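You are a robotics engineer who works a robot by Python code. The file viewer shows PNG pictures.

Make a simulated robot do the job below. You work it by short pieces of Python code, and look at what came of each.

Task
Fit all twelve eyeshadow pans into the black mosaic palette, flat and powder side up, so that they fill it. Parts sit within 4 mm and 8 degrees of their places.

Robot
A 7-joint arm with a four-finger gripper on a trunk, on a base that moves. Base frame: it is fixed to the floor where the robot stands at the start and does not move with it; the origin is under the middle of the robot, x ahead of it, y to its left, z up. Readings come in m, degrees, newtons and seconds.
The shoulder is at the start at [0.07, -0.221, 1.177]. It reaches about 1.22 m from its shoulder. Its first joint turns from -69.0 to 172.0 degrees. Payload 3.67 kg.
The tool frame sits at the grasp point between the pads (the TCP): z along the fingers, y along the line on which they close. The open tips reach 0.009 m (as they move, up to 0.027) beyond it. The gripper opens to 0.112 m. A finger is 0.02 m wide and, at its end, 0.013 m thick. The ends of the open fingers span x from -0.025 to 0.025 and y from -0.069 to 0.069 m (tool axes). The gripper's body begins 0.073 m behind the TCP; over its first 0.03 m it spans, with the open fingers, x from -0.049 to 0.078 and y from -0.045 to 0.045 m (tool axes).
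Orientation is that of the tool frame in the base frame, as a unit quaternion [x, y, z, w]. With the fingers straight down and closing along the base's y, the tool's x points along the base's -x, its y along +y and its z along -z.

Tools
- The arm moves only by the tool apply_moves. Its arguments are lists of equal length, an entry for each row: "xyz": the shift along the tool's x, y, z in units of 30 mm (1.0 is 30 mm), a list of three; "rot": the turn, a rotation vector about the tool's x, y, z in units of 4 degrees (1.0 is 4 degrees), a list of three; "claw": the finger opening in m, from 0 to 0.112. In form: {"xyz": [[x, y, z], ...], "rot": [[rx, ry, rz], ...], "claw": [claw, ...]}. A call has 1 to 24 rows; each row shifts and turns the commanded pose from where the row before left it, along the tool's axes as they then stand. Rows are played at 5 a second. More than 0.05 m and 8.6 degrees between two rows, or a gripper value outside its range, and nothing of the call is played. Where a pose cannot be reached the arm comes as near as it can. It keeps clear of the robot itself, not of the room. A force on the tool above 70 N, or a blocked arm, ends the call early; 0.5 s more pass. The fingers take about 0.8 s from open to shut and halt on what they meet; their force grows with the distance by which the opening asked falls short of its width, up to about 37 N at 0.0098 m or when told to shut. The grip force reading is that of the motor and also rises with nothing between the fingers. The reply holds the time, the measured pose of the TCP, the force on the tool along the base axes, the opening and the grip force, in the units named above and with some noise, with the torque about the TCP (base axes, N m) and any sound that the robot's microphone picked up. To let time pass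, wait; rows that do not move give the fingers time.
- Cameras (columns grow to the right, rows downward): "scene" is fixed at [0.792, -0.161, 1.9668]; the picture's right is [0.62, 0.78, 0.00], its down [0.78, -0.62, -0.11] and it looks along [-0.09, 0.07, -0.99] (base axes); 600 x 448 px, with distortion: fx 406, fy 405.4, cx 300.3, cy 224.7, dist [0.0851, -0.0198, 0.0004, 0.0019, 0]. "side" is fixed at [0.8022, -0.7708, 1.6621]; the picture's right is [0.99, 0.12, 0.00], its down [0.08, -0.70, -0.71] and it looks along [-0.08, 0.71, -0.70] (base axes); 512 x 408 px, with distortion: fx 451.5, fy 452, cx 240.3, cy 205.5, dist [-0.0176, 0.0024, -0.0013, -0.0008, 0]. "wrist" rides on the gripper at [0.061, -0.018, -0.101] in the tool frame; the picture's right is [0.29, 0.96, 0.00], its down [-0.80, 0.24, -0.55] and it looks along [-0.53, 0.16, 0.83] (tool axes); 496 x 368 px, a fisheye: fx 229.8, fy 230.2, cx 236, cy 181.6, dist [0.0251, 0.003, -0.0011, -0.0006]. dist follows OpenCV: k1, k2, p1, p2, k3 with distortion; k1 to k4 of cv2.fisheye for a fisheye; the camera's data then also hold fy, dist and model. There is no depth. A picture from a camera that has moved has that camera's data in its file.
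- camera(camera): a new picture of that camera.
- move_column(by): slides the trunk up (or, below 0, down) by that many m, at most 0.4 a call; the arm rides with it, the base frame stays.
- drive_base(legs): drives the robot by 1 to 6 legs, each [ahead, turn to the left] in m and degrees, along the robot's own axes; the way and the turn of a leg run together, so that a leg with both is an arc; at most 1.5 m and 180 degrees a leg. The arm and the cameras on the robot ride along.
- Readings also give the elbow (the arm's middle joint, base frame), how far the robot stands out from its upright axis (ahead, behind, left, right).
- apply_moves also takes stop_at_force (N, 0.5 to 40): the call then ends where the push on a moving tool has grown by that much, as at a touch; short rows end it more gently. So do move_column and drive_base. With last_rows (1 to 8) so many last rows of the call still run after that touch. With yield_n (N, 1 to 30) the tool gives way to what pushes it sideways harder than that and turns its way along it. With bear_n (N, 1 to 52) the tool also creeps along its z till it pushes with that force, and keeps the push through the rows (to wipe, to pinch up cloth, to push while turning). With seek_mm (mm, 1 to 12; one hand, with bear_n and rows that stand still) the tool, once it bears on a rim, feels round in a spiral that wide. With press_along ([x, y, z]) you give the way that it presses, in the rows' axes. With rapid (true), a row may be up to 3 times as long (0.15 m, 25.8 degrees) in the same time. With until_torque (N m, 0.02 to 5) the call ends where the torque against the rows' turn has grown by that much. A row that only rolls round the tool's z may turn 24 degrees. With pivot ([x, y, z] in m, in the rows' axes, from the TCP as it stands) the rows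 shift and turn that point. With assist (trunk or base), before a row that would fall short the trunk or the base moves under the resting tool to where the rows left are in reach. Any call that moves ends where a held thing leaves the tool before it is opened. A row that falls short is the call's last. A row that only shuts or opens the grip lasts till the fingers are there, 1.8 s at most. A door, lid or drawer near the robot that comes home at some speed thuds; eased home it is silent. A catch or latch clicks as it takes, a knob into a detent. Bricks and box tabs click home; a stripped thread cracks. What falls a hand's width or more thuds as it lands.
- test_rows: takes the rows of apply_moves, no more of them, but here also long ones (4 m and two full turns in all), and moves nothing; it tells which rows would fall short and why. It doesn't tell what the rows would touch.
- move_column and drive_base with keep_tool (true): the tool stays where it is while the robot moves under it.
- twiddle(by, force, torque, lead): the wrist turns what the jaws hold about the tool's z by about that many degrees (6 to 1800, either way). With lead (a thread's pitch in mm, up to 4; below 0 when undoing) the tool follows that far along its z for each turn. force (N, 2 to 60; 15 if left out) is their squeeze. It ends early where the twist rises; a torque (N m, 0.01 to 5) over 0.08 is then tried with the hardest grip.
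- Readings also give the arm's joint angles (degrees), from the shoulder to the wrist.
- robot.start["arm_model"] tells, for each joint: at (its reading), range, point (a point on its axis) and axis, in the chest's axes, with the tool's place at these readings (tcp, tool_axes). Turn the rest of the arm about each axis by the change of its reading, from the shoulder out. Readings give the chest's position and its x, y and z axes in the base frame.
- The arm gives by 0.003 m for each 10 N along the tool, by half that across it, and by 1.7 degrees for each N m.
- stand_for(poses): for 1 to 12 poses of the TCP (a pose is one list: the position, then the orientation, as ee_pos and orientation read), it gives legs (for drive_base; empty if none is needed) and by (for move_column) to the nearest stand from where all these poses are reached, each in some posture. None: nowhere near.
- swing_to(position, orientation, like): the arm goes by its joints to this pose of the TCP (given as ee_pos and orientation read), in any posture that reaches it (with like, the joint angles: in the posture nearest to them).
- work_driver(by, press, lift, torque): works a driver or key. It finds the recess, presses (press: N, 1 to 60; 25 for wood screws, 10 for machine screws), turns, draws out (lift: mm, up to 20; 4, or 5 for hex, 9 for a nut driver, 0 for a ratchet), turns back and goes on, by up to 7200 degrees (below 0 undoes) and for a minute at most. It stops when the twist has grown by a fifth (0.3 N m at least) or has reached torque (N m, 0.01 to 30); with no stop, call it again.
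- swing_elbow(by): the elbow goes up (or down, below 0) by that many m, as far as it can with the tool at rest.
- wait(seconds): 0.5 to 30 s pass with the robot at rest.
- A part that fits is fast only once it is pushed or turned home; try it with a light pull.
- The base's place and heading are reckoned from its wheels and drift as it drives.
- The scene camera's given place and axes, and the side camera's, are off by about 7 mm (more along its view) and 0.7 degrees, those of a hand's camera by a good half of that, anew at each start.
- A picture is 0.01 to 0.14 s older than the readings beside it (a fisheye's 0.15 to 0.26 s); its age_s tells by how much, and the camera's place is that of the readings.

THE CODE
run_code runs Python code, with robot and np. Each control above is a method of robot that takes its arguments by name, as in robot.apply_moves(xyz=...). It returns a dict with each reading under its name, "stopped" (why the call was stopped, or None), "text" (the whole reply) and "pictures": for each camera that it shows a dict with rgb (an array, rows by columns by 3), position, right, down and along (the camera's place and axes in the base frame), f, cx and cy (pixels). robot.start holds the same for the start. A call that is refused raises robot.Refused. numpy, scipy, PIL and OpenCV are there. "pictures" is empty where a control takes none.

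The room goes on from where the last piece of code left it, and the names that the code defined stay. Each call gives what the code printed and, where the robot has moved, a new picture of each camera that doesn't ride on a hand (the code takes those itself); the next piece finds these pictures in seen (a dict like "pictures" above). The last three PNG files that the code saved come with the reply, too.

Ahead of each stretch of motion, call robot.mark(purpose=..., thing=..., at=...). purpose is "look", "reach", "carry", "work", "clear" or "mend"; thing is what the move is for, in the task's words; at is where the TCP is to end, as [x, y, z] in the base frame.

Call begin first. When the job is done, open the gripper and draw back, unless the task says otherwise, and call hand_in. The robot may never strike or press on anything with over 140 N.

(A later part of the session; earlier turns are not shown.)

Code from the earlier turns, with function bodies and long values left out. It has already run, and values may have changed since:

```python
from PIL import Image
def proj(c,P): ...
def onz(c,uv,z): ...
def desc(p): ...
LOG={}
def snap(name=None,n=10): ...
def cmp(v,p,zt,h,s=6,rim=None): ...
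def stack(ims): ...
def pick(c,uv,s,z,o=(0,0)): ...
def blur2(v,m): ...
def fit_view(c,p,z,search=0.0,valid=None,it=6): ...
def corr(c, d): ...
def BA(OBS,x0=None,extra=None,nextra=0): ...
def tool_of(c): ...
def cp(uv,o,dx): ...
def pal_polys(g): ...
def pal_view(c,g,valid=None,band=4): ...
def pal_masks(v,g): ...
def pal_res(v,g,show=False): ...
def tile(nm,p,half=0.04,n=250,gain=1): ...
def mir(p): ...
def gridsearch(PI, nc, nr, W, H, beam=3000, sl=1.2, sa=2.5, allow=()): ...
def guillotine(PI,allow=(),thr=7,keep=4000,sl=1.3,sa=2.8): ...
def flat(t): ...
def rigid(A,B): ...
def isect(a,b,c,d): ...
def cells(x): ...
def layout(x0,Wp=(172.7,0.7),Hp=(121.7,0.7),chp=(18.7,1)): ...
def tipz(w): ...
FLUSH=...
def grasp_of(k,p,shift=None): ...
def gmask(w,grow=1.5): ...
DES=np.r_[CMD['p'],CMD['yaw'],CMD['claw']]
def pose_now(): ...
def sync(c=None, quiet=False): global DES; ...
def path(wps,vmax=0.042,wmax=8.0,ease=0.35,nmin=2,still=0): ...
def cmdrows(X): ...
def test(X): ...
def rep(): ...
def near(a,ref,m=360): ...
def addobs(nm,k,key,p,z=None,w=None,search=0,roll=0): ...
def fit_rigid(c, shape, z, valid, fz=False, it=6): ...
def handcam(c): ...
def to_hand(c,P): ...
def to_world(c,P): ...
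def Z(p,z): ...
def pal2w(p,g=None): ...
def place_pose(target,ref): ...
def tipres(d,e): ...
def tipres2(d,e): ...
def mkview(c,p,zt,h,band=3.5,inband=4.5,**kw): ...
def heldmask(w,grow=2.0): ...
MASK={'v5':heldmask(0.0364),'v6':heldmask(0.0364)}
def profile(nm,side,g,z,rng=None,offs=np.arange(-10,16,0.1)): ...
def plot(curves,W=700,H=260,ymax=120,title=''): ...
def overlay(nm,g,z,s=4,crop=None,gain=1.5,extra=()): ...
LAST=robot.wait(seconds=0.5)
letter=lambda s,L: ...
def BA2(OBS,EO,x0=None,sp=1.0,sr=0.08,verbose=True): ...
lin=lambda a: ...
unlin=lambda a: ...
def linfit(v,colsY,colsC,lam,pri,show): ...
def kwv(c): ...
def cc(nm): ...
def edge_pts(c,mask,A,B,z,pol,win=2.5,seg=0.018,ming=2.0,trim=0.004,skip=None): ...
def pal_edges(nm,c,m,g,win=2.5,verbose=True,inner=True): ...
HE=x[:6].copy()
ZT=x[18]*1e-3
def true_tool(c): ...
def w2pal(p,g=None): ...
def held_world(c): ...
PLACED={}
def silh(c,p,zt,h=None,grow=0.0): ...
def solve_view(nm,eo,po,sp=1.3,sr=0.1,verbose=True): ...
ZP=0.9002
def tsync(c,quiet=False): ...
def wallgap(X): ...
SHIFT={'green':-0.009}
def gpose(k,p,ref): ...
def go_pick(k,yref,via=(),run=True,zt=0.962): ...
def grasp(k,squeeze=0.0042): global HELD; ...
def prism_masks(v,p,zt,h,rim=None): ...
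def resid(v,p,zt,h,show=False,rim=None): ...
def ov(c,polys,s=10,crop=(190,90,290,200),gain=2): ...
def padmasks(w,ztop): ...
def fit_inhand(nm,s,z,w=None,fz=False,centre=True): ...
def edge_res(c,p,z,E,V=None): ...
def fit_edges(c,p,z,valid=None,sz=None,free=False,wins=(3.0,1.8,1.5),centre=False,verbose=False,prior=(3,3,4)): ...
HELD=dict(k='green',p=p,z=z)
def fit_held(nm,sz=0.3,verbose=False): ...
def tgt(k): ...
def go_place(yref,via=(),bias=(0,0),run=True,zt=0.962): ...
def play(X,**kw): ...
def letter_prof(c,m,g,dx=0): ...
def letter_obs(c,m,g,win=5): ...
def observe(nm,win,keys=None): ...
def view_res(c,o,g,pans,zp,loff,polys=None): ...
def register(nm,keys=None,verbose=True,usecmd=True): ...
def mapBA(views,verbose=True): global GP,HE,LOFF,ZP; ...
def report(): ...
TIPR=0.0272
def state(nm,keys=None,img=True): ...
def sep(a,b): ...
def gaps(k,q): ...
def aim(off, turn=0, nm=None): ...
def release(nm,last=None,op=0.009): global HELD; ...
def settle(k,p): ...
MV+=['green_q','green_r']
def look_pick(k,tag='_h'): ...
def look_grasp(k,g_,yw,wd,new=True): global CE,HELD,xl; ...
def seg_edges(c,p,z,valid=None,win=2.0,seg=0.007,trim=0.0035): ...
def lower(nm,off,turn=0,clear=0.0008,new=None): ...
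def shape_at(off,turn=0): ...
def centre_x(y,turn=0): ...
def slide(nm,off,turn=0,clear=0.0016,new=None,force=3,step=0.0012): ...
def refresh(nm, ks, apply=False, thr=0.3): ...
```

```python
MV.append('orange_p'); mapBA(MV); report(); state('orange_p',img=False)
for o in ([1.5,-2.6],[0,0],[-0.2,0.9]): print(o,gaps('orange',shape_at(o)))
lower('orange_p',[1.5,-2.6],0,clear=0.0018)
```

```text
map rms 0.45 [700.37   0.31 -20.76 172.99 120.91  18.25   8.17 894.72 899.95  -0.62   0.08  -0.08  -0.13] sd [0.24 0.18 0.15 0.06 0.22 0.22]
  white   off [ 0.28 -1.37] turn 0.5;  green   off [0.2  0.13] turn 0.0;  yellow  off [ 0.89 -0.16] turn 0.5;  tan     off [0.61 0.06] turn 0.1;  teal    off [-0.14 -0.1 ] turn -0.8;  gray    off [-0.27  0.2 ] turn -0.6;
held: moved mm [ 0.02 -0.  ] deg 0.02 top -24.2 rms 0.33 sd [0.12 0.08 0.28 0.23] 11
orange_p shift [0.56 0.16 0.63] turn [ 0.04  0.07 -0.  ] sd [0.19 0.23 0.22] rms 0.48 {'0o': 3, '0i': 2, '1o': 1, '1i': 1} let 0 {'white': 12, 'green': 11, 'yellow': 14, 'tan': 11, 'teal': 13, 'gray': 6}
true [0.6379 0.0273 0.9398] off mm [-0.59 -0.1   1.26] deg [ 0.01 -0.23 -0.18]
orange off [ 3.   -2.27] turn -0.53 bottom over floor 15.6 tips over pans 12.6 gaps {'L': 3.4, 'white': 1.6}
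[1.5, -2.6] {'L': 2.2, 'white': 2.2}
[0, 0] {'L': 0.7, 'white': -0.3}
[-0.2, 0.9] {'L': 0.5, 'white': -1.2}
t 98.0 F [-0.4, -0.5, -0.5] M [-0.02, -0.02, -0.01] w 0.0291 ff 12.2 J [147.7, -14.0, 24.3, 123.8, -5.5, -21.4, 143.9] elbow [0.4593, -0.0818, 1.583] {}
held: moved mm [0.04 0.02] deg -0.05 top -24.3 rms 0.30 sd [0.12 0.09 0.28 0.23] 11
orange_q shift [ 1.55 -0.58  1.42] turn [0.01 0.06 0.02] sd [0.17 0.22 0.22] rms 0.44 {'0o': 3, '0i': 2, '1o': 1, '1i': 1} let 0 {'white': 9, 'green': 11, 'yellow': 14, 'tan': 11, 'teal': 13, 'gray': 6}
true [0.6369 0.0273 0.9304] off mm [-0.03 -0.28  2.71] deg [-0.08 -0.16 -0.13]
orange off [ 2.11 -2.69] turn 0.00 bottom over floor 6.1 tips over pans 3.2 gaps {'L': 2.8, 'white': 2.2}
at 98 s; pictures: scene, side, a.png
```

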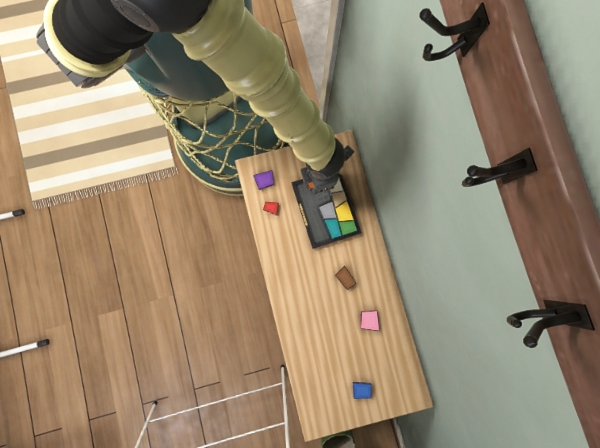

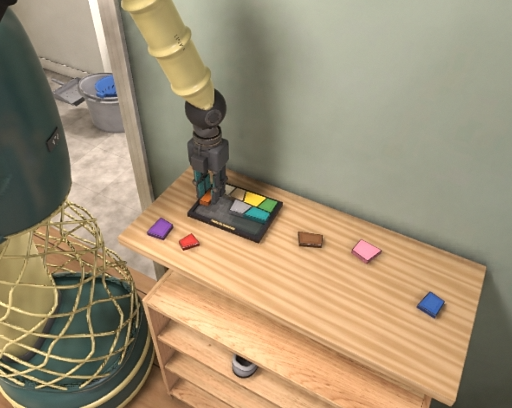

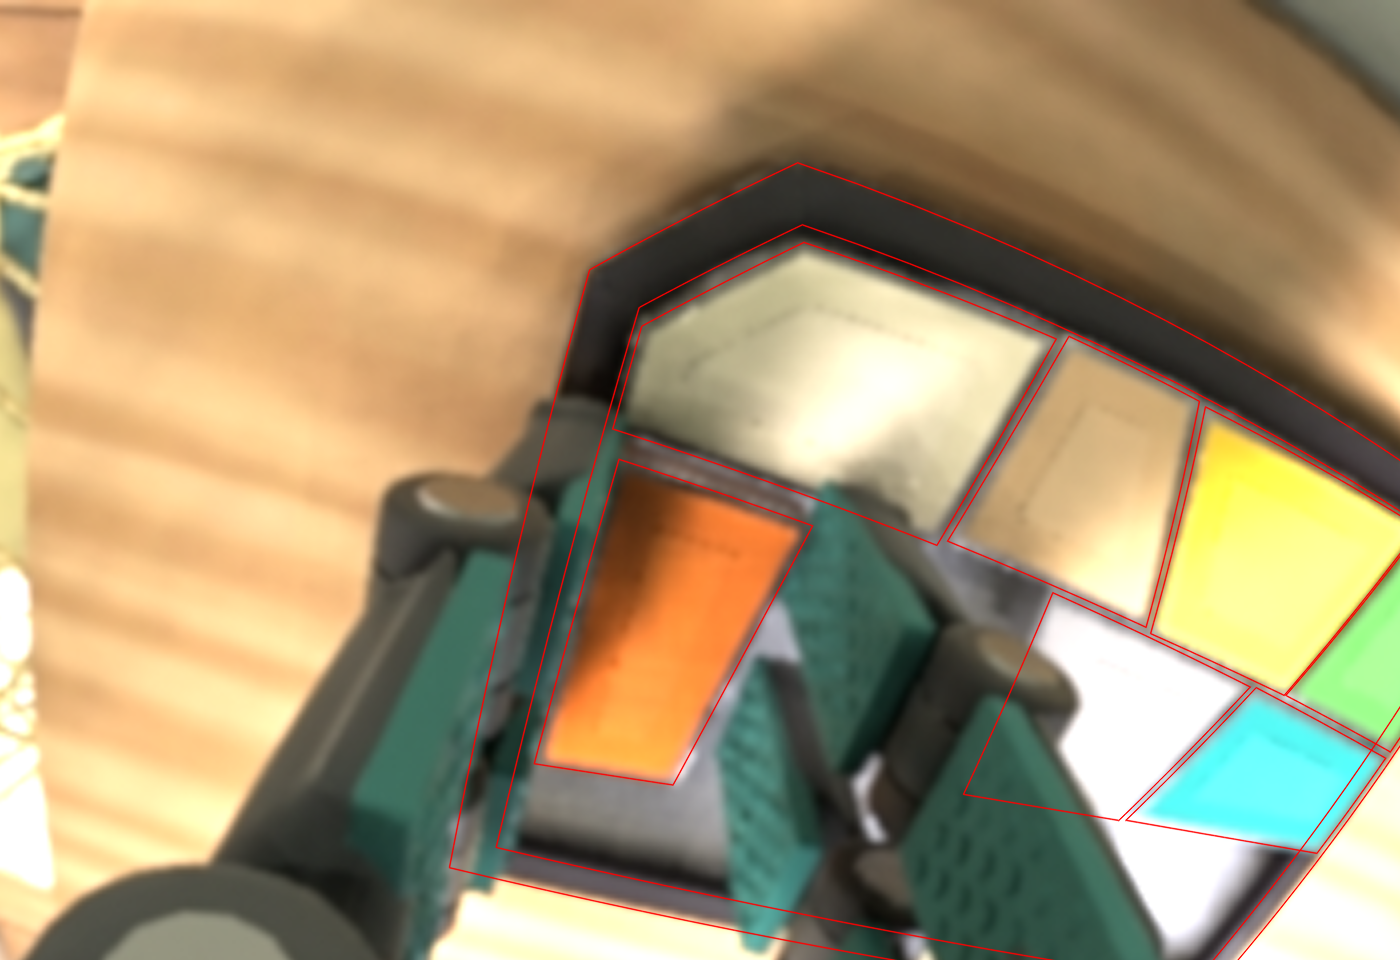

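```python
MV.append('orange_q'); slide('orange_q',[-0.1,0.9],0,clear=0.0019)
```

```text
STOPPED: stopped in row 4: the force on the tool changed by as much as was asked; the commanded pose now lies on the row's line, as far along as the tool got
t 99.3 F [0.3, -0.5, 0.5] M [0.0, -0.05, 0.0] w 0.0291 ff 12.2 J [147.4, -13.5, 24.9, 123.7, -8.0, -21.4, 146.4] elbow [0.4606, -0.0871, 1.5793] {}
held: moved mm [0.05 0.02] deg 0.02 top -24.4 rms 0.31 sd [0.12 0.09 0.28 0.23] 11
orange_r shift [1.84 0.35 1.04] turn [0.03 0.11 0.05] sd [0.18 0.25 0.23] rms 0.50 {'0o': 3, '0i': 2, '1o': 1, '1i': 1} let 0 {'white': 4, 'green': 11, 'yellow': 14, 'tan': 10, 'teal': 13, 'gray': 6}
true [0.6363 0.0302 0.9279] off mm [-0.01 -0.45  1.26] deg [-0.1  -0.17 -0.12]
orange off [ 0.55 -0.23] turn 0.03 bottom over floor 3.6 tips over pans 0.8 gaps {'L': 1.2, 'white': -0.2}
at 99 s; pictures: scene, side, a.png
```

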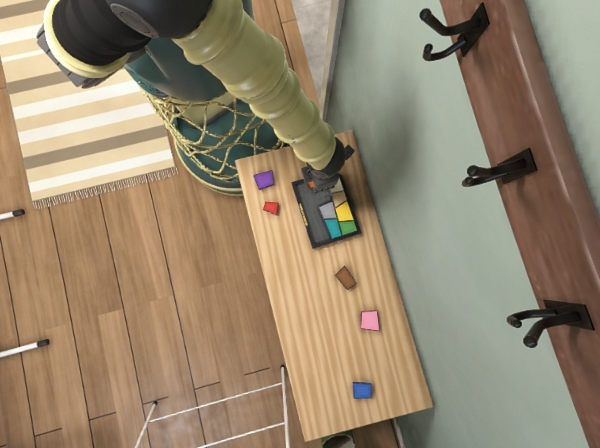

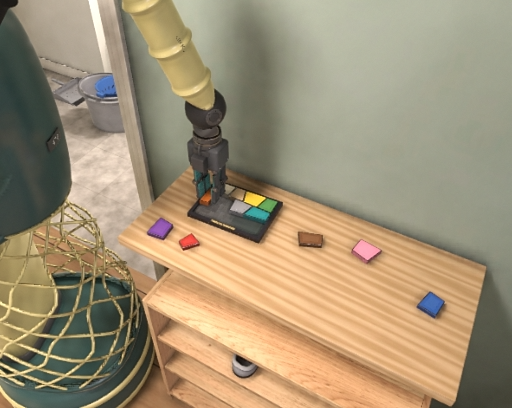

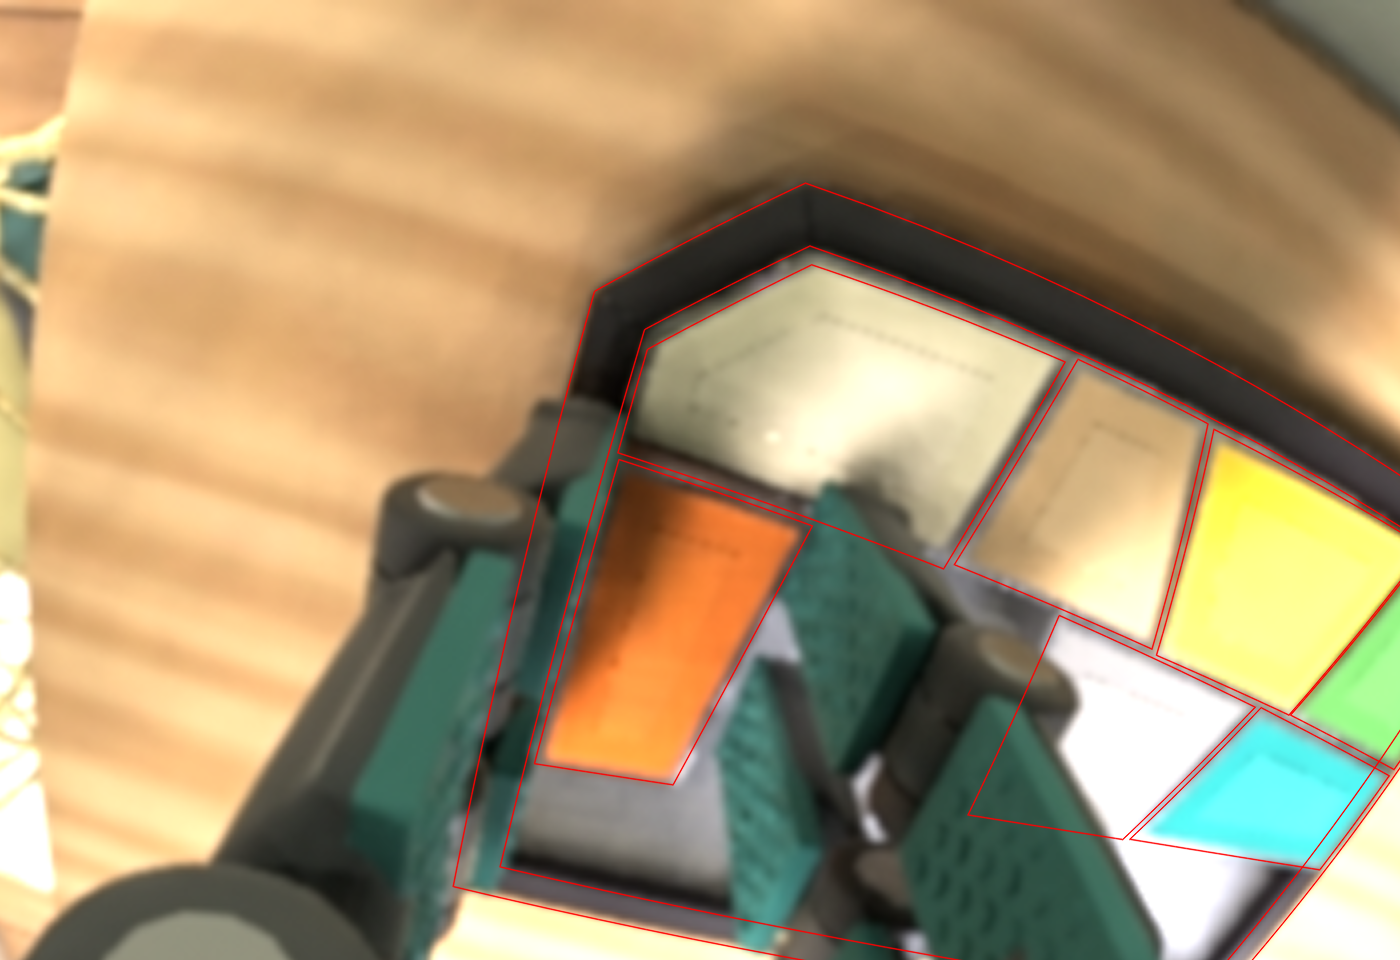

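```python
refresh('orange_r',['white'],apply=True); refresh('orange_r',['white'],apply=True,thr=0.05); report(); state('orange_r')
for o in ([0,0],[-0.1,0.9]): print(o,gaps('orange',shape_at(o)))
print(gaps('white',w2pal(PLACED['white'])))
```

```text
orange_r shift [1.55 0.4  1.3 ] turn [0.06 0.1  0.02] sd [0.22 0.25 0.26] rms 0.53 {'0o': 3, '0i': 2, '1o': 1, '1i': 1, '3i': 1, '4i': 1} let 0 {'green': 11, 'yellow': 14, 'tan': 10, 'teal': 13, 'gray': 6}
  white moved [-0.33  0.35] -0.22 deg rms 0.32 n 6 edges [0, 2, 4] sd [0.16 0.29 0.44]
orange_r shift [1.55 0.4  1.31] turn [0.07 0.1  0.02] sd [0.22 0.25 0.26] rms 0.53 {'0o': 3, '0i': 2, '1o': 1, '1i': 1, '3i': 1, '4i': 1} let 0 {'green': 11, 'yellow': 14, 'tan': 10, 'teal': 13, 'gray': 6}
  white moved [0.08 1.28] -0.50 deg rms 0.28 n 11 edges [0, 1, 2, 4] sd [0.07 0.06 0.26]
  white   off [0.03 0.26] turn -0.2;  green   off [0.2  0.13] turn 0.0;  yellow  off [ 0.89 -0.16] turn 0.5;  tan     off [0.61 0.06] turn 0.1;  teal    off [-0.14 -0.1 ] turn -0.8;  gray    off [-0.27  0.2 ] turn -0.6;
held: moved mm [0.03 0.02] deg 0.02 top -24.5 rms 0.31 sd [0.12 0.09 0.28 0.23] 11
orange_r shift [1.57 0.41 1.22] turn [0.05 0.09 0.03] sd [0.17 0.21 0.22] rms 0.45 {'0o': 3, '0i': 2, '1o': 1, '1i': 1} let 0 {'white': 9, 'green': 11, 'yellow': 14, 'tan': 10, 'teal': 13, 'gray': 6}
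true [0.6361 0.0304 0.9281] off mm [-0.22 -0.28  1.43] deg [-0.09 -0.19 -0.14]
orange off [ 0.32 -0.16] turn 0.03 bottom over floor 3.7 tips over pans 1.0 gaps {'L': 1.0, 'white': 1.4}
[0, 0] {'L': 0.7, 'white': 1.3}
[-0.1, 0.9] {'L': 0.6, 'white': 0.4}
{'L': 0.7, 'B': 0.5, 'tan': 1.7}
at 99 s; pictures: a.png
```

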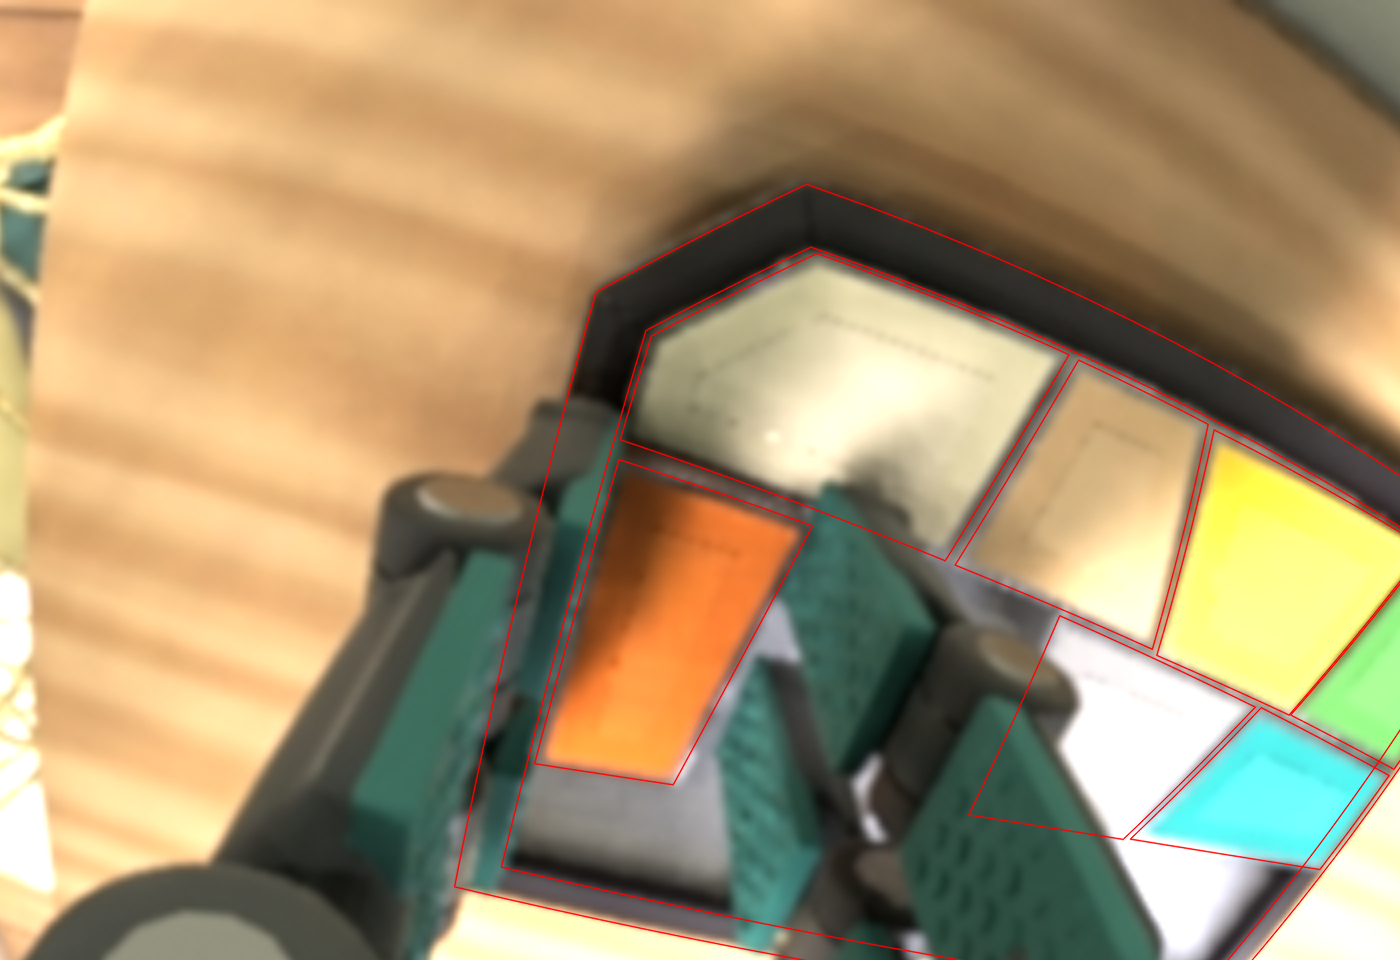

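```python
MV.append('orange_r'); t_,yp_=aim([0.0,1.0],0,'orange_r'); print((t_-DES[:2])*1000, yp_-DES[3])
release('orange_r',last=[*t_,DES[2]+0.0008,yp_]); refresh('orange_s',['white'])
```

```text
[0.10753563 1.16887606] -0.03114274215177204
t 100.8 F [0.8, 0.6, -0.1] M [0.02, -0.02, -0.04] w 0.0377 ff 0.1 J [147.5, -13.6, 25.0, 123.6, -7.8, -21.7, 146.4] elbow [0.46, -0.0818, 1.5808] {}
orange_s shift [ 0.84 -0.42  1.19] turn [ 0.07 -0.01 -0.06] sd [0.17 0.19 0.22] rms 0.45 {'0o': 3, '0i': 2, '1o': 1, '1i': 1} let 0 {'white': 12, 'green': 11, 'yellow': 14, 'tan': 9, 'teal': 11, 'gray': 5}
orange top height off seat -1.7 (sd 0.3) rms 0.25 17
  moved on release [ 0.39 -0.5 ] -0.46 deg rms 1.00
map rms 0.45 [700.29   0.28 -20.77 173.13 121.06  18.28   8.17 894.62 899.89  -0.63   0.09  -0.06  -0.11] sd [0.26 0.2  0.16 0.06 0.22 0.21]
  white   off [0.13 0.16] turn 0.0;  green   off [0.24 0.15] turn -0.1;  yellow  off [ 0.89 -0.17] turn 0.8;  tan     off [0.6  0.07] turn 0.1;  teal    off [-0.1  -0.09] turn -0.6;  gray    off [0.12 0.33] turn -0.0;  orange  off [0.51 0.35] turn -0.4;
{'L': 1.1, 'white': 0.9}
true [0.6361 0.0308 0.9291] off mm [-0.35 -1.01  1.64] deg [-0.13 -0.05 -0.09]
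orange_s shift [ 0.85 -0.59  1.17] turn [ 0.05  0.03 -0.02] sd [0.18 0.21 0.22] rms 0.49 {'0o': 3, '0i': 2, '1o': 1, '1i': 1, '3i': 1, '4i': 1} let 0 {'green': 11, 'yellow': 14, 'tan': 9, 'teal': 11, 'gray': 5, 'orange': 11}
  white moved [-0.03  0.01] 0.11 deg rms 0.40 n 15 edges [0, 1, 2, 3, 4] sd [0.06 0.05 0.2 ]
at 101 s; pictures: scene, side, a.png
```

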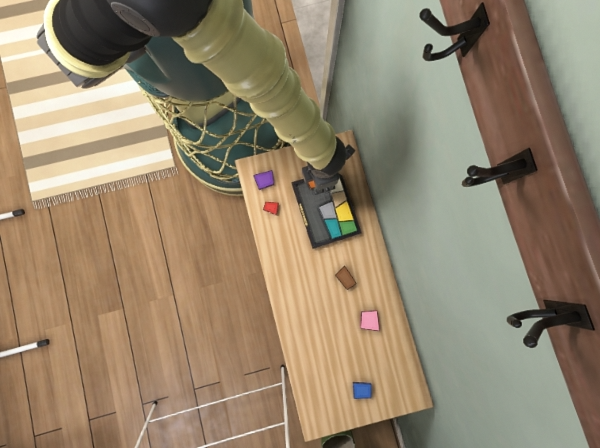

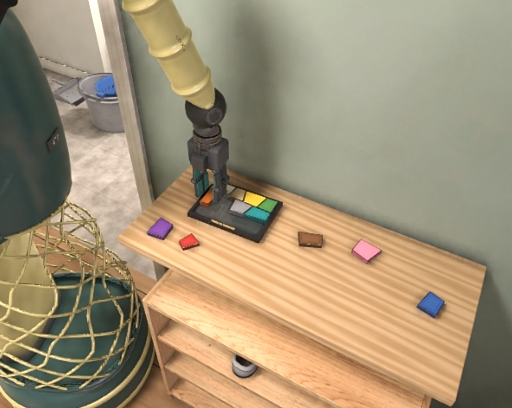

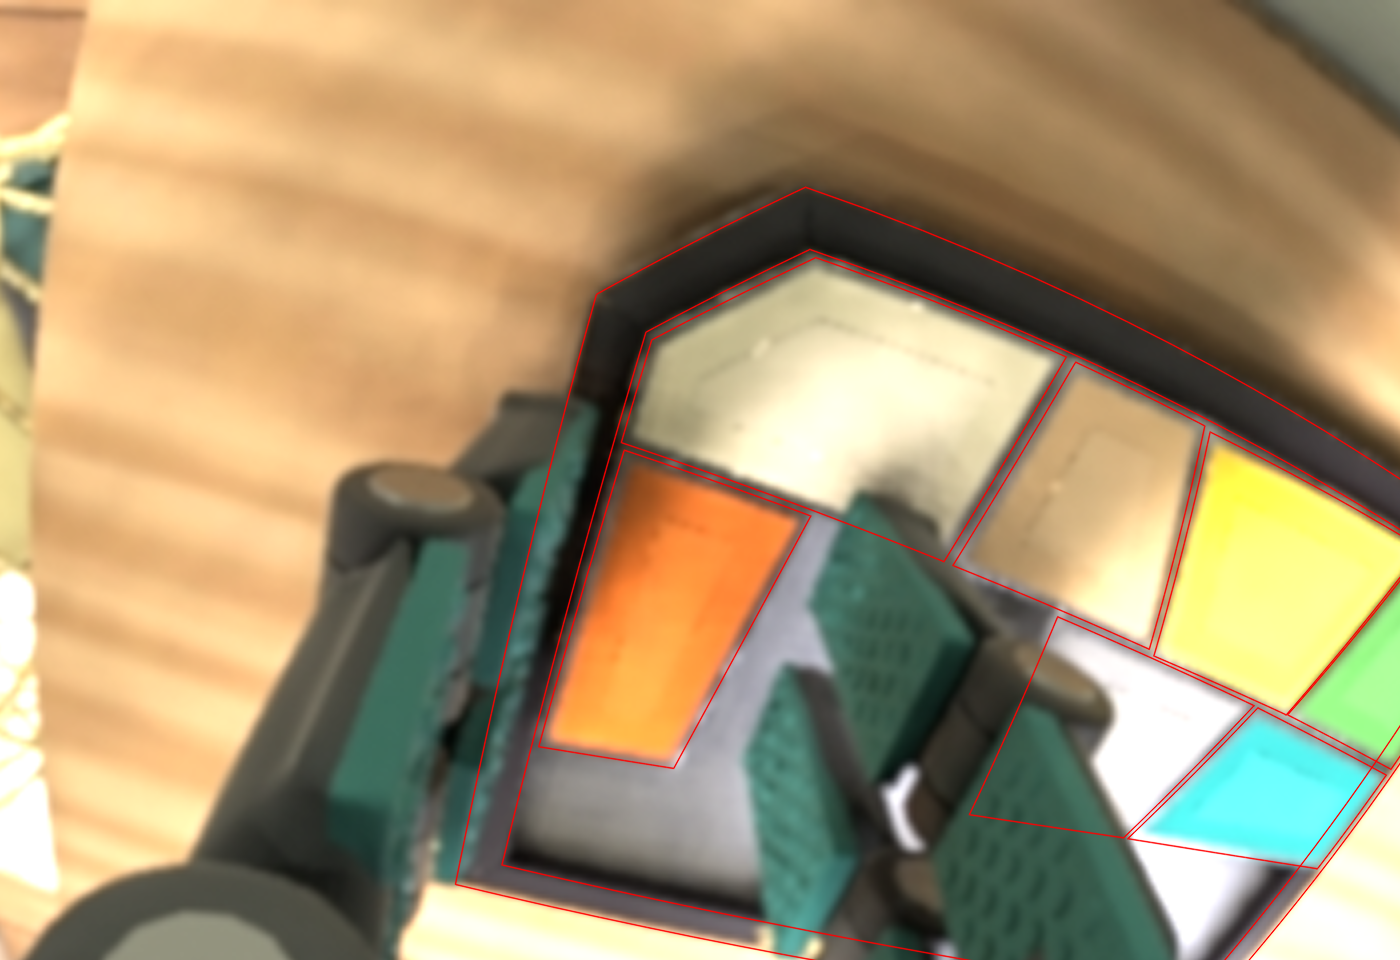

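```python
c=cc('orange_s'); q,z_,E,e,sd=fit_edges(c,PLACED['orange'],ZP,MASK['orange_s'],sz=3.0)
q2=onz(c,proj(c,Z(q,z_)),ZP)[:,:2]; print(desc(q2),desc(PLACED['orange']),z_-ZP)
f_=0.7; PLACED['orange']=f_*q2+(1-f_)*PLACED['orange']; observe('orange_s',2); mapBA(MV); report()
go_pick('pink',-34)
```

```text
(array([28.5, 52.5, 23. , 49. ]), array([ 86.1,  87.3,  83.9, 102.7])) (array([28.9, 53.2, 23.3, 49.7]), array([ 86.1,  87.3,  83.9, 102.7])) -0.0017615868521591027
map rms 0.44 [700.29   0.26 -20.77 173.13 121.06  18.28   8.17 894.62 899.89  -0.63   0.09  -0.05  -0.12] sd [0.26 0.2  0.16 0.06 0.22 0.21]
  white   off [0.13 0.16] turn 0.0;  green   off [0.24 0.15] turn -0.1;  yellow  off [ 0.89 -0.17] turn 0.8;  tan     off [0.6  0.07] turn 0.1;  teal    off [-0.1  -0.09] turn -0.6;  gray    off [0.14 0.33] turn 0.0;  orange  off [0.62 0.58] turn -0.5;
pink rows 13 yaw -111 -> -33 wall 0.038 every row is in reach
t 104.5 F [-0.3, 1.0, 0.7] M [0.02, 0.03, -0.03] w 0.0624 ff 0.1 J [118.4, 10.3, 31.1, 73.2, -38.9, -56.8, 64.8] elbow [0.6278, -0.294, 1.3928] {}
height: by command -1.8, by size -0.6, used -0.8 mm | moved [-0.6  0.5] 0.1 rms 0.39 22
seen  [43.5 49.1 53.  41.6] [98.5 93.2 78.2 90.2]
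slot  [43.2 49.4 53.1 41.7] [98.7 93.5 77.8 90. ]
true [ 0.9989 -0.0999  0.9366] off mm [-3.27 -1.3   2.07] deg [ 0.16 -0.25 -0.25]
at 104 s; pictures: scene, side, a.png
```

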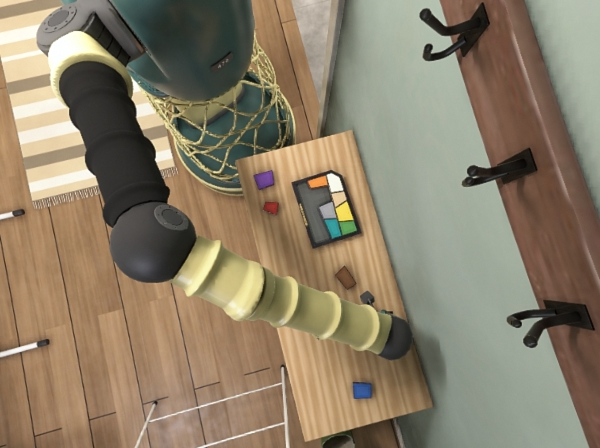

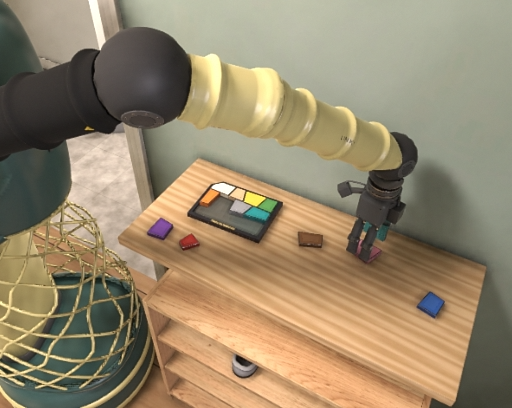

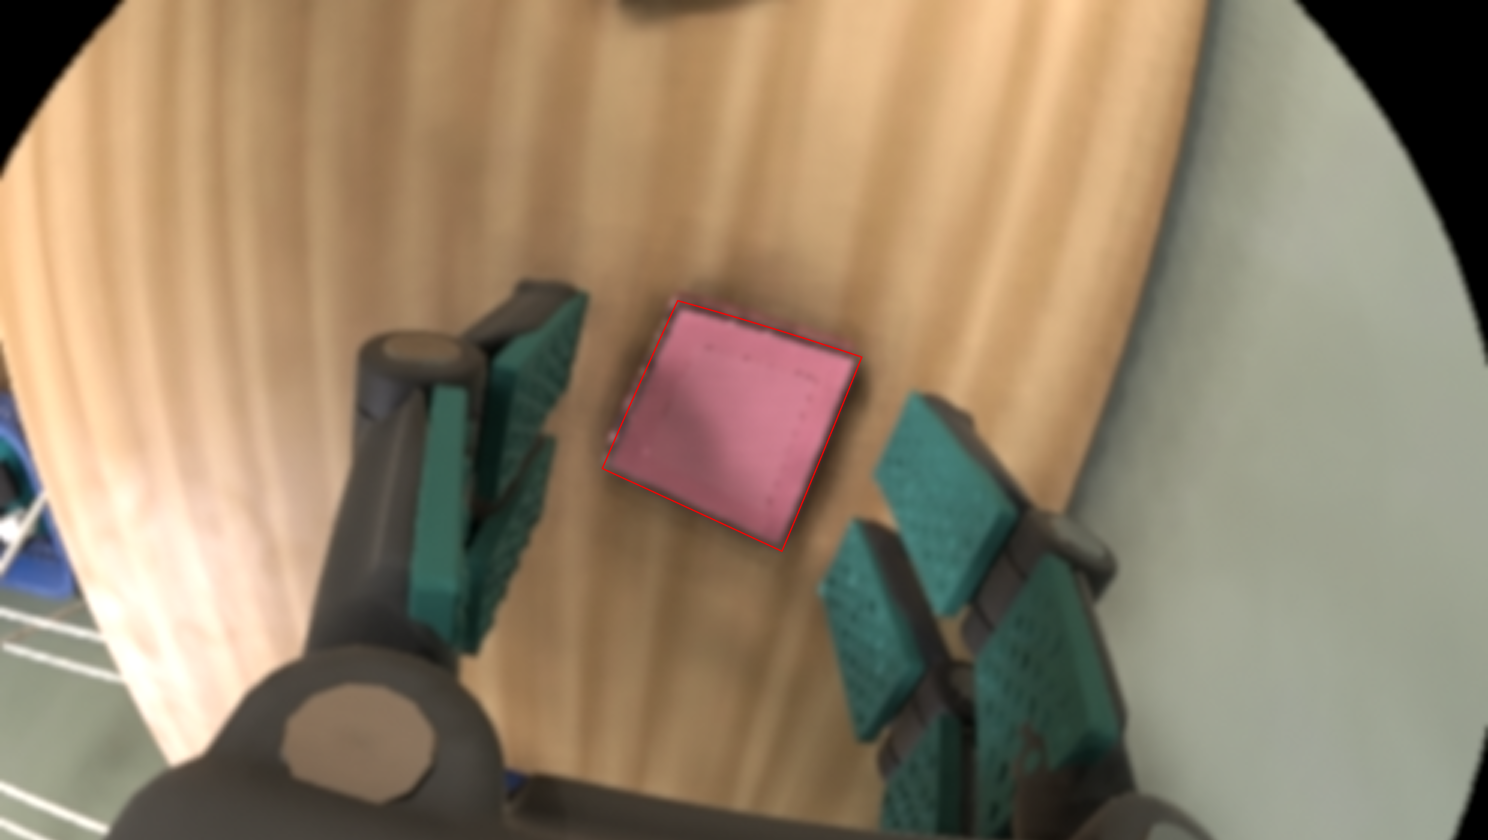

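```python
GZ=0.0235
grasp('pink'); print(TIPR+HELD['z'], LAST['finger_force']); X=go_place(165,bias=(0,-6),run=False); print(wallgap(X).round(3))
```

```text
t 107.2 F [-0.3, 0.6, 0.6] M [0.0, 0.01, 0.01] w 0.0487 ff 12.8 J [116.8, 9.8, 30.6, 72.4, -38.8, -55.7, 64.5] elbow [0.6363, -0.2893, 1.3827] {}
width seen 48.1 read 48.7
held: moved mm [ 0.1  -0.69] deg 0.67 top -24.8 rms 0.71 sd [0.1  0.07 0.21 0.22] 22
depth 2.4 y [-18.5 -24.6  23.7  23.1]
layout rms 0.38 [173.24 120.93  18.07   0.63   0.8   86.67  76.44  32.18  48.31  58.29  84.46 142.86  53.25  95.51 132.87  30.42  75.01 125.24  24.55  78.92 115.07  51.96
  88.28 133.35  58.79  83.44 138.03]
0.0023740003949169163 12.8
pink rows 27 yaw -33 -> 164 wall 0.048 every row is in reach
[0.048 0.052 0.051 0.05  0.05  0.052 0.054 0.053 0.054 0.056 0.059 0.063 0.068 0.066 0.065 0.065 0.066 0.068 0.072 0.073 0.075 0.077 0.081 0.086 0.086 0.085
 0.085]
at 107 s; pictures: scene, side, b.png
```

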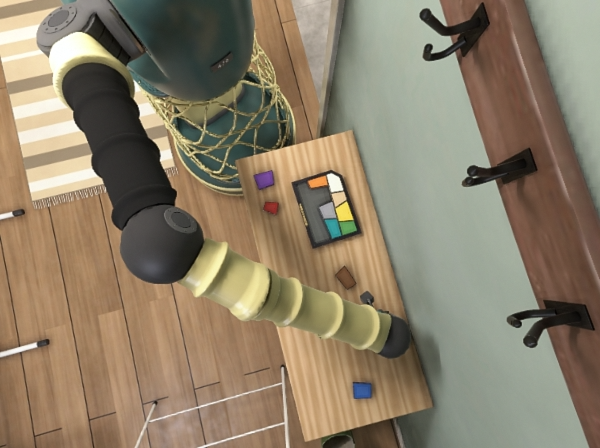

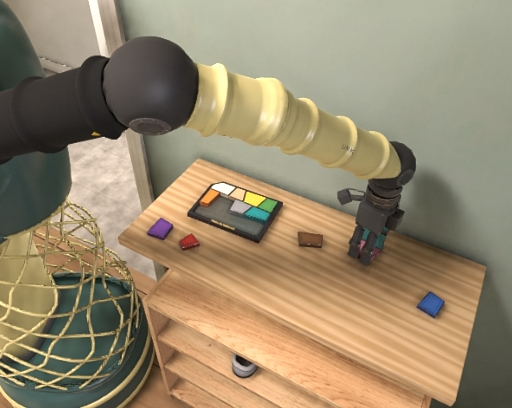

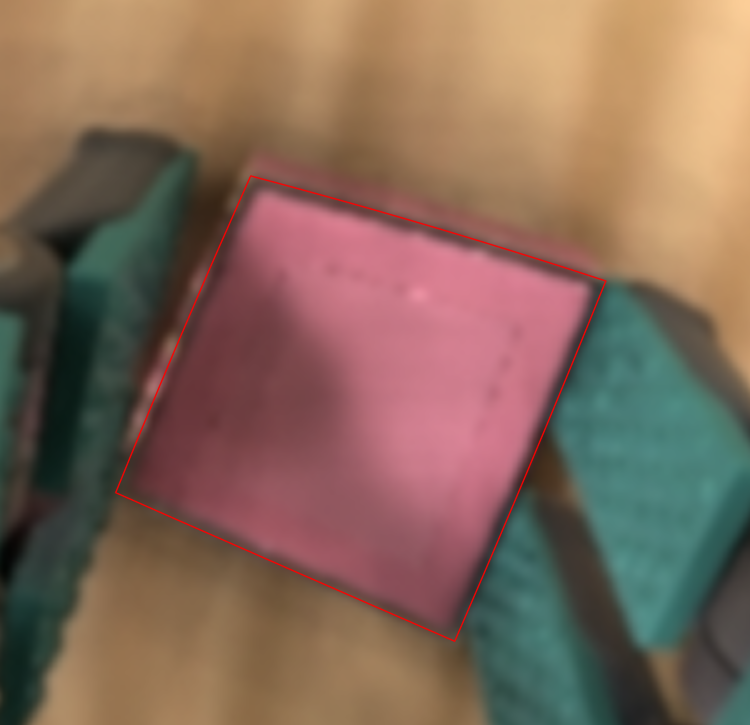

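```python
for k in ['white','green','yellow','tan','teal','gray','orange','pink']:
    n=k+'_g'
    if n in LOG:
        r=LOG[n]['read']; print(k,'ee z over top %.1f'%((r['ee_pos'][2]-ZT)*1000),'cam-based %.1f'%((true_tool(corr(LOG[n],HE))[0][2]-ZT)*1000),r['gripper_width'],r['finger_force'])
snap('pink_g2',24); H1=dict(HELD); fit_held('pink_g2',sz=2.0,verbose=True); print(HELD['p']*1000)
p_,z_,E,e,sd=fit_edges(handcam(LOG['pink_g2']),HELD['p'],HELD['z'],None,sz=2,centre=False); print(z_,e,p_*1000)
Image.fromarray(ov(handcam(LOG['pink_g2']),[],s=7,crop=(170,80,320,215),gain=1.5)).save('b.png')
```

```text
green ee z over top 21.0 cam-based 21.3 0.0433 12.3
yellow ee z over top 22.7 cam-based 23.1 0.0412 16.5
tan ee z over top 22.2 cam-based 23.2 0.038 15.2
teal ee z over top 21.5 cam-based 23.4 0.0344 13.1
gray ee z over top 20.1 cam-based 22.4 0.0416 16.6
orange ee z over top 22.3 cam-based 23.5 0.0291 12.6
pink ee z over top 23.3 cam-based 23.6 0.0487 12.8
  edge 0 -0.2(0.3) -0.1(0.3) -0.1(0.3) -0.2(0.3) -0.2(0.3)
  edge 1 0.1(0.3) 0.0(0.2) 0.3(0.2) 0.1(0.2) 0.2(0.2) 0.1(0.3)
  edge 2 -0.5(0.3) -0.3(0.3) -0.2(0.2) -0.0(0.2) -0.1(0.2) -0.0(0.2)
  edge 3 0.1(0.2) 0.2(0.2) 0.2(0.2) 0.1(0.2) 0.0(0.2)
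held: moved mm [0.03 0.01] deg -0.02 top -24.9 rms 0.72 sd [0.1  0.07 0.22 0.23] 22
[[-24.45803648 -18.52052079]
 [ 18.72918779 -24.56996734]
 [ 28.24976332  23.74791536]
 [-24.81700304  23.14502418]]
-0.02489898062770484 0.7005624653018945 [[-24.51996349 -18.48741899]
 [ 18.64925735 -24.66402939]
 [ 28.31209191  23.62560485]
 [-24.75621988  23.17900248]]
at 107 s; pictures: b.png
```

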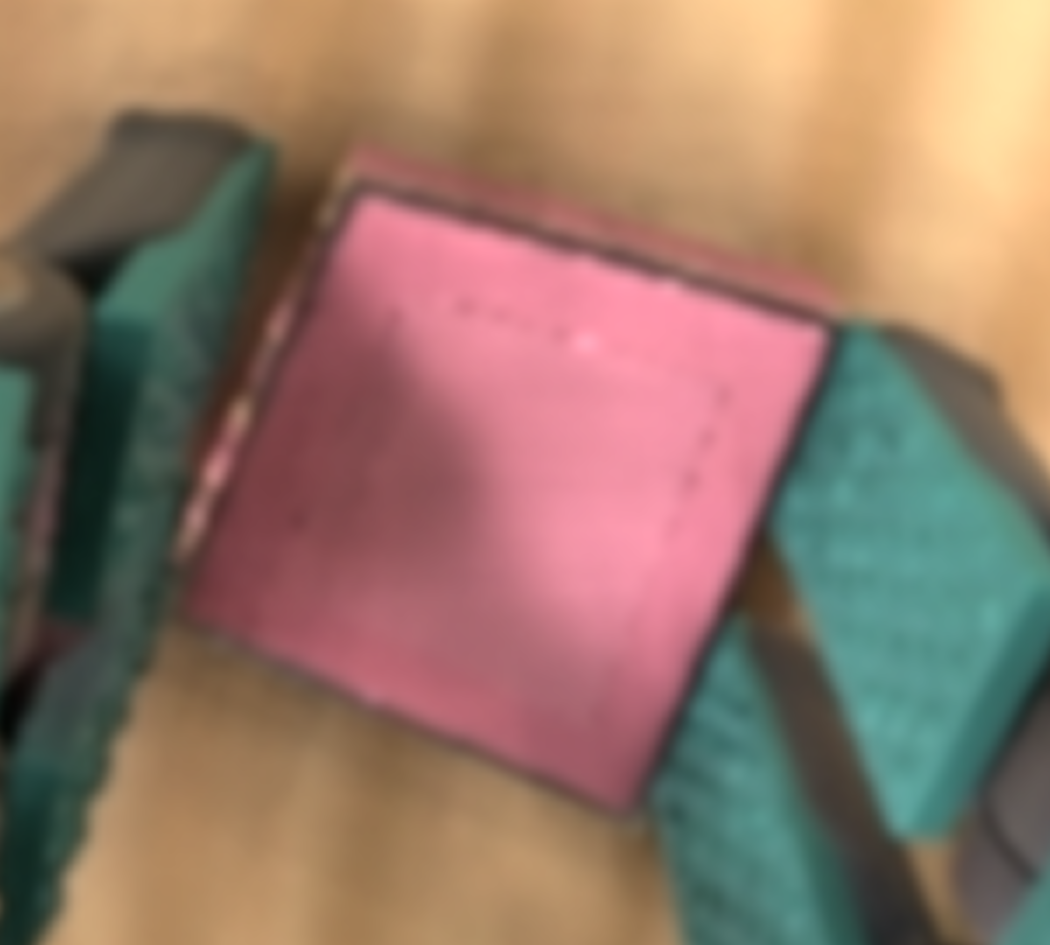

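```python
go_place(165,bias=(-1.0,-6)); state('pink_p')
```

```text
pink rows 27 yaw -33 -> 164 wall 0.048 every row is in reach
t 113.6 F [0.5, 0.0, -1.1] M [0.01, 0.03, 0.02] w 0.0487 ff 12.1 J [118.8, 24.1, 56.6, 121.2, -75.9, -60.1, -78.1] elbow [0.5958, -0.4044, 1.3917] {}
held: moved mm [-0.05  0.02] deg -0.25 top -24.8 rms 0.66 sd [0.09 0.05 0.21 0.18] 22
pink_p shift [-0.82  0.05  0.78] turn [0.07 0.09 0.02] sd [0.2  0.22 0.13] rms 0.57 {'0o': 3, '0i': 2, '1o': 1, '1i': 1, '2o': 1, '4o': 4, '4i': 1} let 1 {'yellow': 10, 'tan': 7, 'teal': 8, 'gray': 12, 'orange': 5}
true [0.6657 0.0091 0.9413] off mm [-2.33 -0.27  2.23] deg [-0.07  0.07 -0.04]
pink off [-0.45 -4.74] turn -0.30 bottom over floor 16.6 tips over pans 14.2 gaps {'gray': 2.0, 'orange': 0.7}
at 114 s; pictures: scene, side, a.png
```

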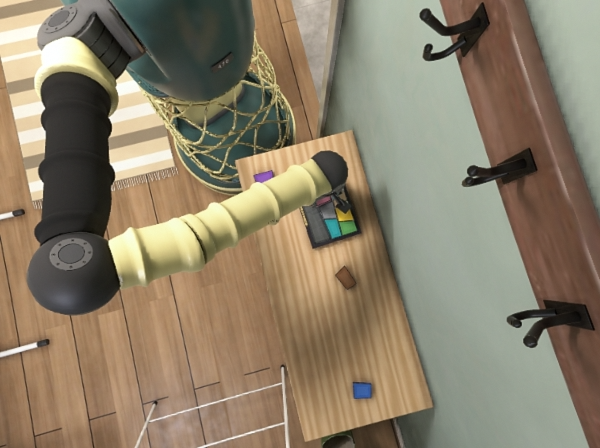

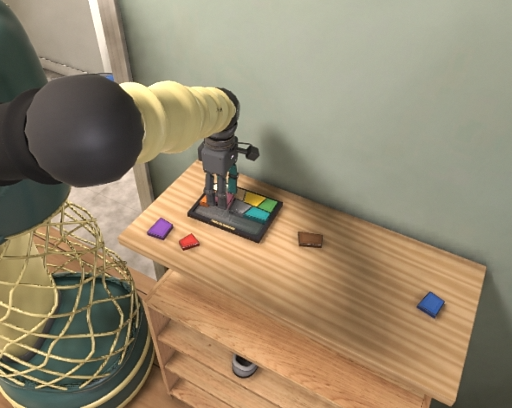

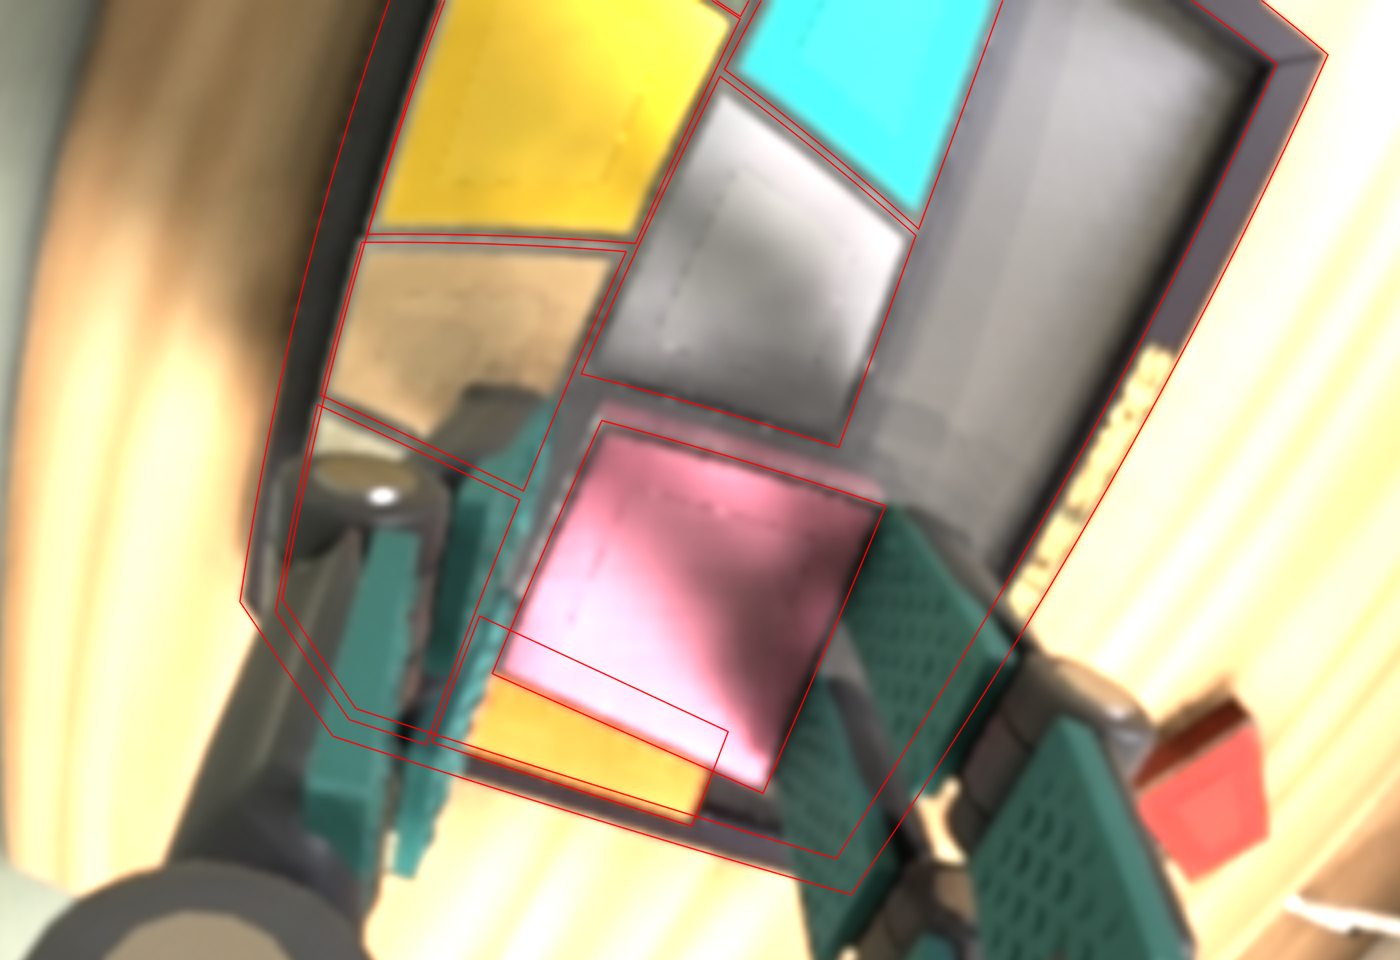

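```python
MV.append('pink_p'); mapBA(MV); report(); state('pink_p',img=False)
for y_ in (-7,-4,0,0.9): print(y_,centre_x(y_), gaps('pink',shape_at([centre_x(y_)[1],y_])))
x_=centre_x(-7)[1]
lower('pink_p',[x_-0.4,-6.7],0,clear=0.0020)
```

```text
map rms 0.44 [700.28   0.22 -20.76 173.2  121.1   18.28   8.18 894.59 899.85  -0.62   0.09  -0.07  -0.13] sd [0.24 0.19 0.15 0.06 0.22 0.21]
  white   off [0.23 0.13] turn 0.0;  green   off [0.19 0.14] turn -0.0;  yellow  off [ 0.88 -0.17] turn 0.8;  tan     off [0.61 0.07] turn 0.1;  teal    off [-0.2  -0.08] turn -0.4;  gray    off [-0.11  0.33] turn 0.0;  orange  off [0.82 0.6 ] turn -0.5;
held: moved mm [-0.02 -0.03] deg 0.05 top -24.7 rms 0.60 sd [0.09 0.05 0.21 0.18] 21
pink_p shift [-0.8 -0.   0.8] turn [0.07 0.08 0.02] sd [0.19 0.22 0.13] rms 0.46 {'0o': 3, '0i': 2, '1o': 1, '1i': 1, '2o': 1, '4o': 4, '4i': 1} let 1 {'yellow': 10, 'tan': 7, 'teal': 8, 'gray': 12, 'orange': 5}
true [0.6657 0.0091 0.9413] off mm [-2.32 -0.34  2.24] deg [-0.08  0.06 -0.05]
pink off [-0.4  -4.73] turn -0.26 bottom over floor 16.7 tips over pans 14.2 gaps {'gray': 1.9, 'orange': 0.7}
-7 (np.float64(1.4576228816091796), np.float64(0.30000000000000426)) {'gray': 1.5, 'orange': 1.5}
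-4 (np.float64(1.1616488900741953), np.float64(0.30000000000000426)) {'gray': 1.2, 'orange': 1.2}
0 (np.float64(0.6994193243340693), np.float64(0.4000000000000039)) {'white': 1.4, 'tan': 1.4, 'gray': 0.7, 'orange': 0.8}
0.9 (np.float64(0.6185401696848237), np.float64(0.4000000000000039)) {'white': 0.5, 'tan': 0.5, 'gray': 0.6, 'orange': 0.6}
t 115.5 F [-0.3, -0.7, 0.0] M [-0.01, 0.0, 0.0] w 0.0487 ff 12.5 J [118.2, 23.9, 55.7, 121.2, -76.9, -59.1, -77.8] elbow [0.6029, -0.4014, 1.3867] {}
held: moved mm [ 0.02 -0.  ] deg -0.01 top -24.6 rms 0.67 sd [0.09 0.05 0.21 0.18] 22
pink_q shift [-0.97 -0.75  2.68] turn [0.01 0.07 0.02] sd [0.18 0.19 0.11] rms 0.51 {'0o': 3, '0i': 2, '1o': 1, '1i': 1, '2o': 2, '4o': 4, '4i': 1} let 1 {'yellow': 10, 'tan': 7, 'teal': 7, 'gray': 10, 'orange': 5}
true [0.6667 0.0069 0.9296] off mm [-0.85 -0.59  2.78] deg [-0.01  0.02 -0.43]
pink off [ 1.34 -6.36] turn -0.40 bottom over floor 5.1 tips over pans 2.5 gaps {'gray': 0.2, 'orange': 2.6}
at 116 s; pictures: scene, side, a.png
```

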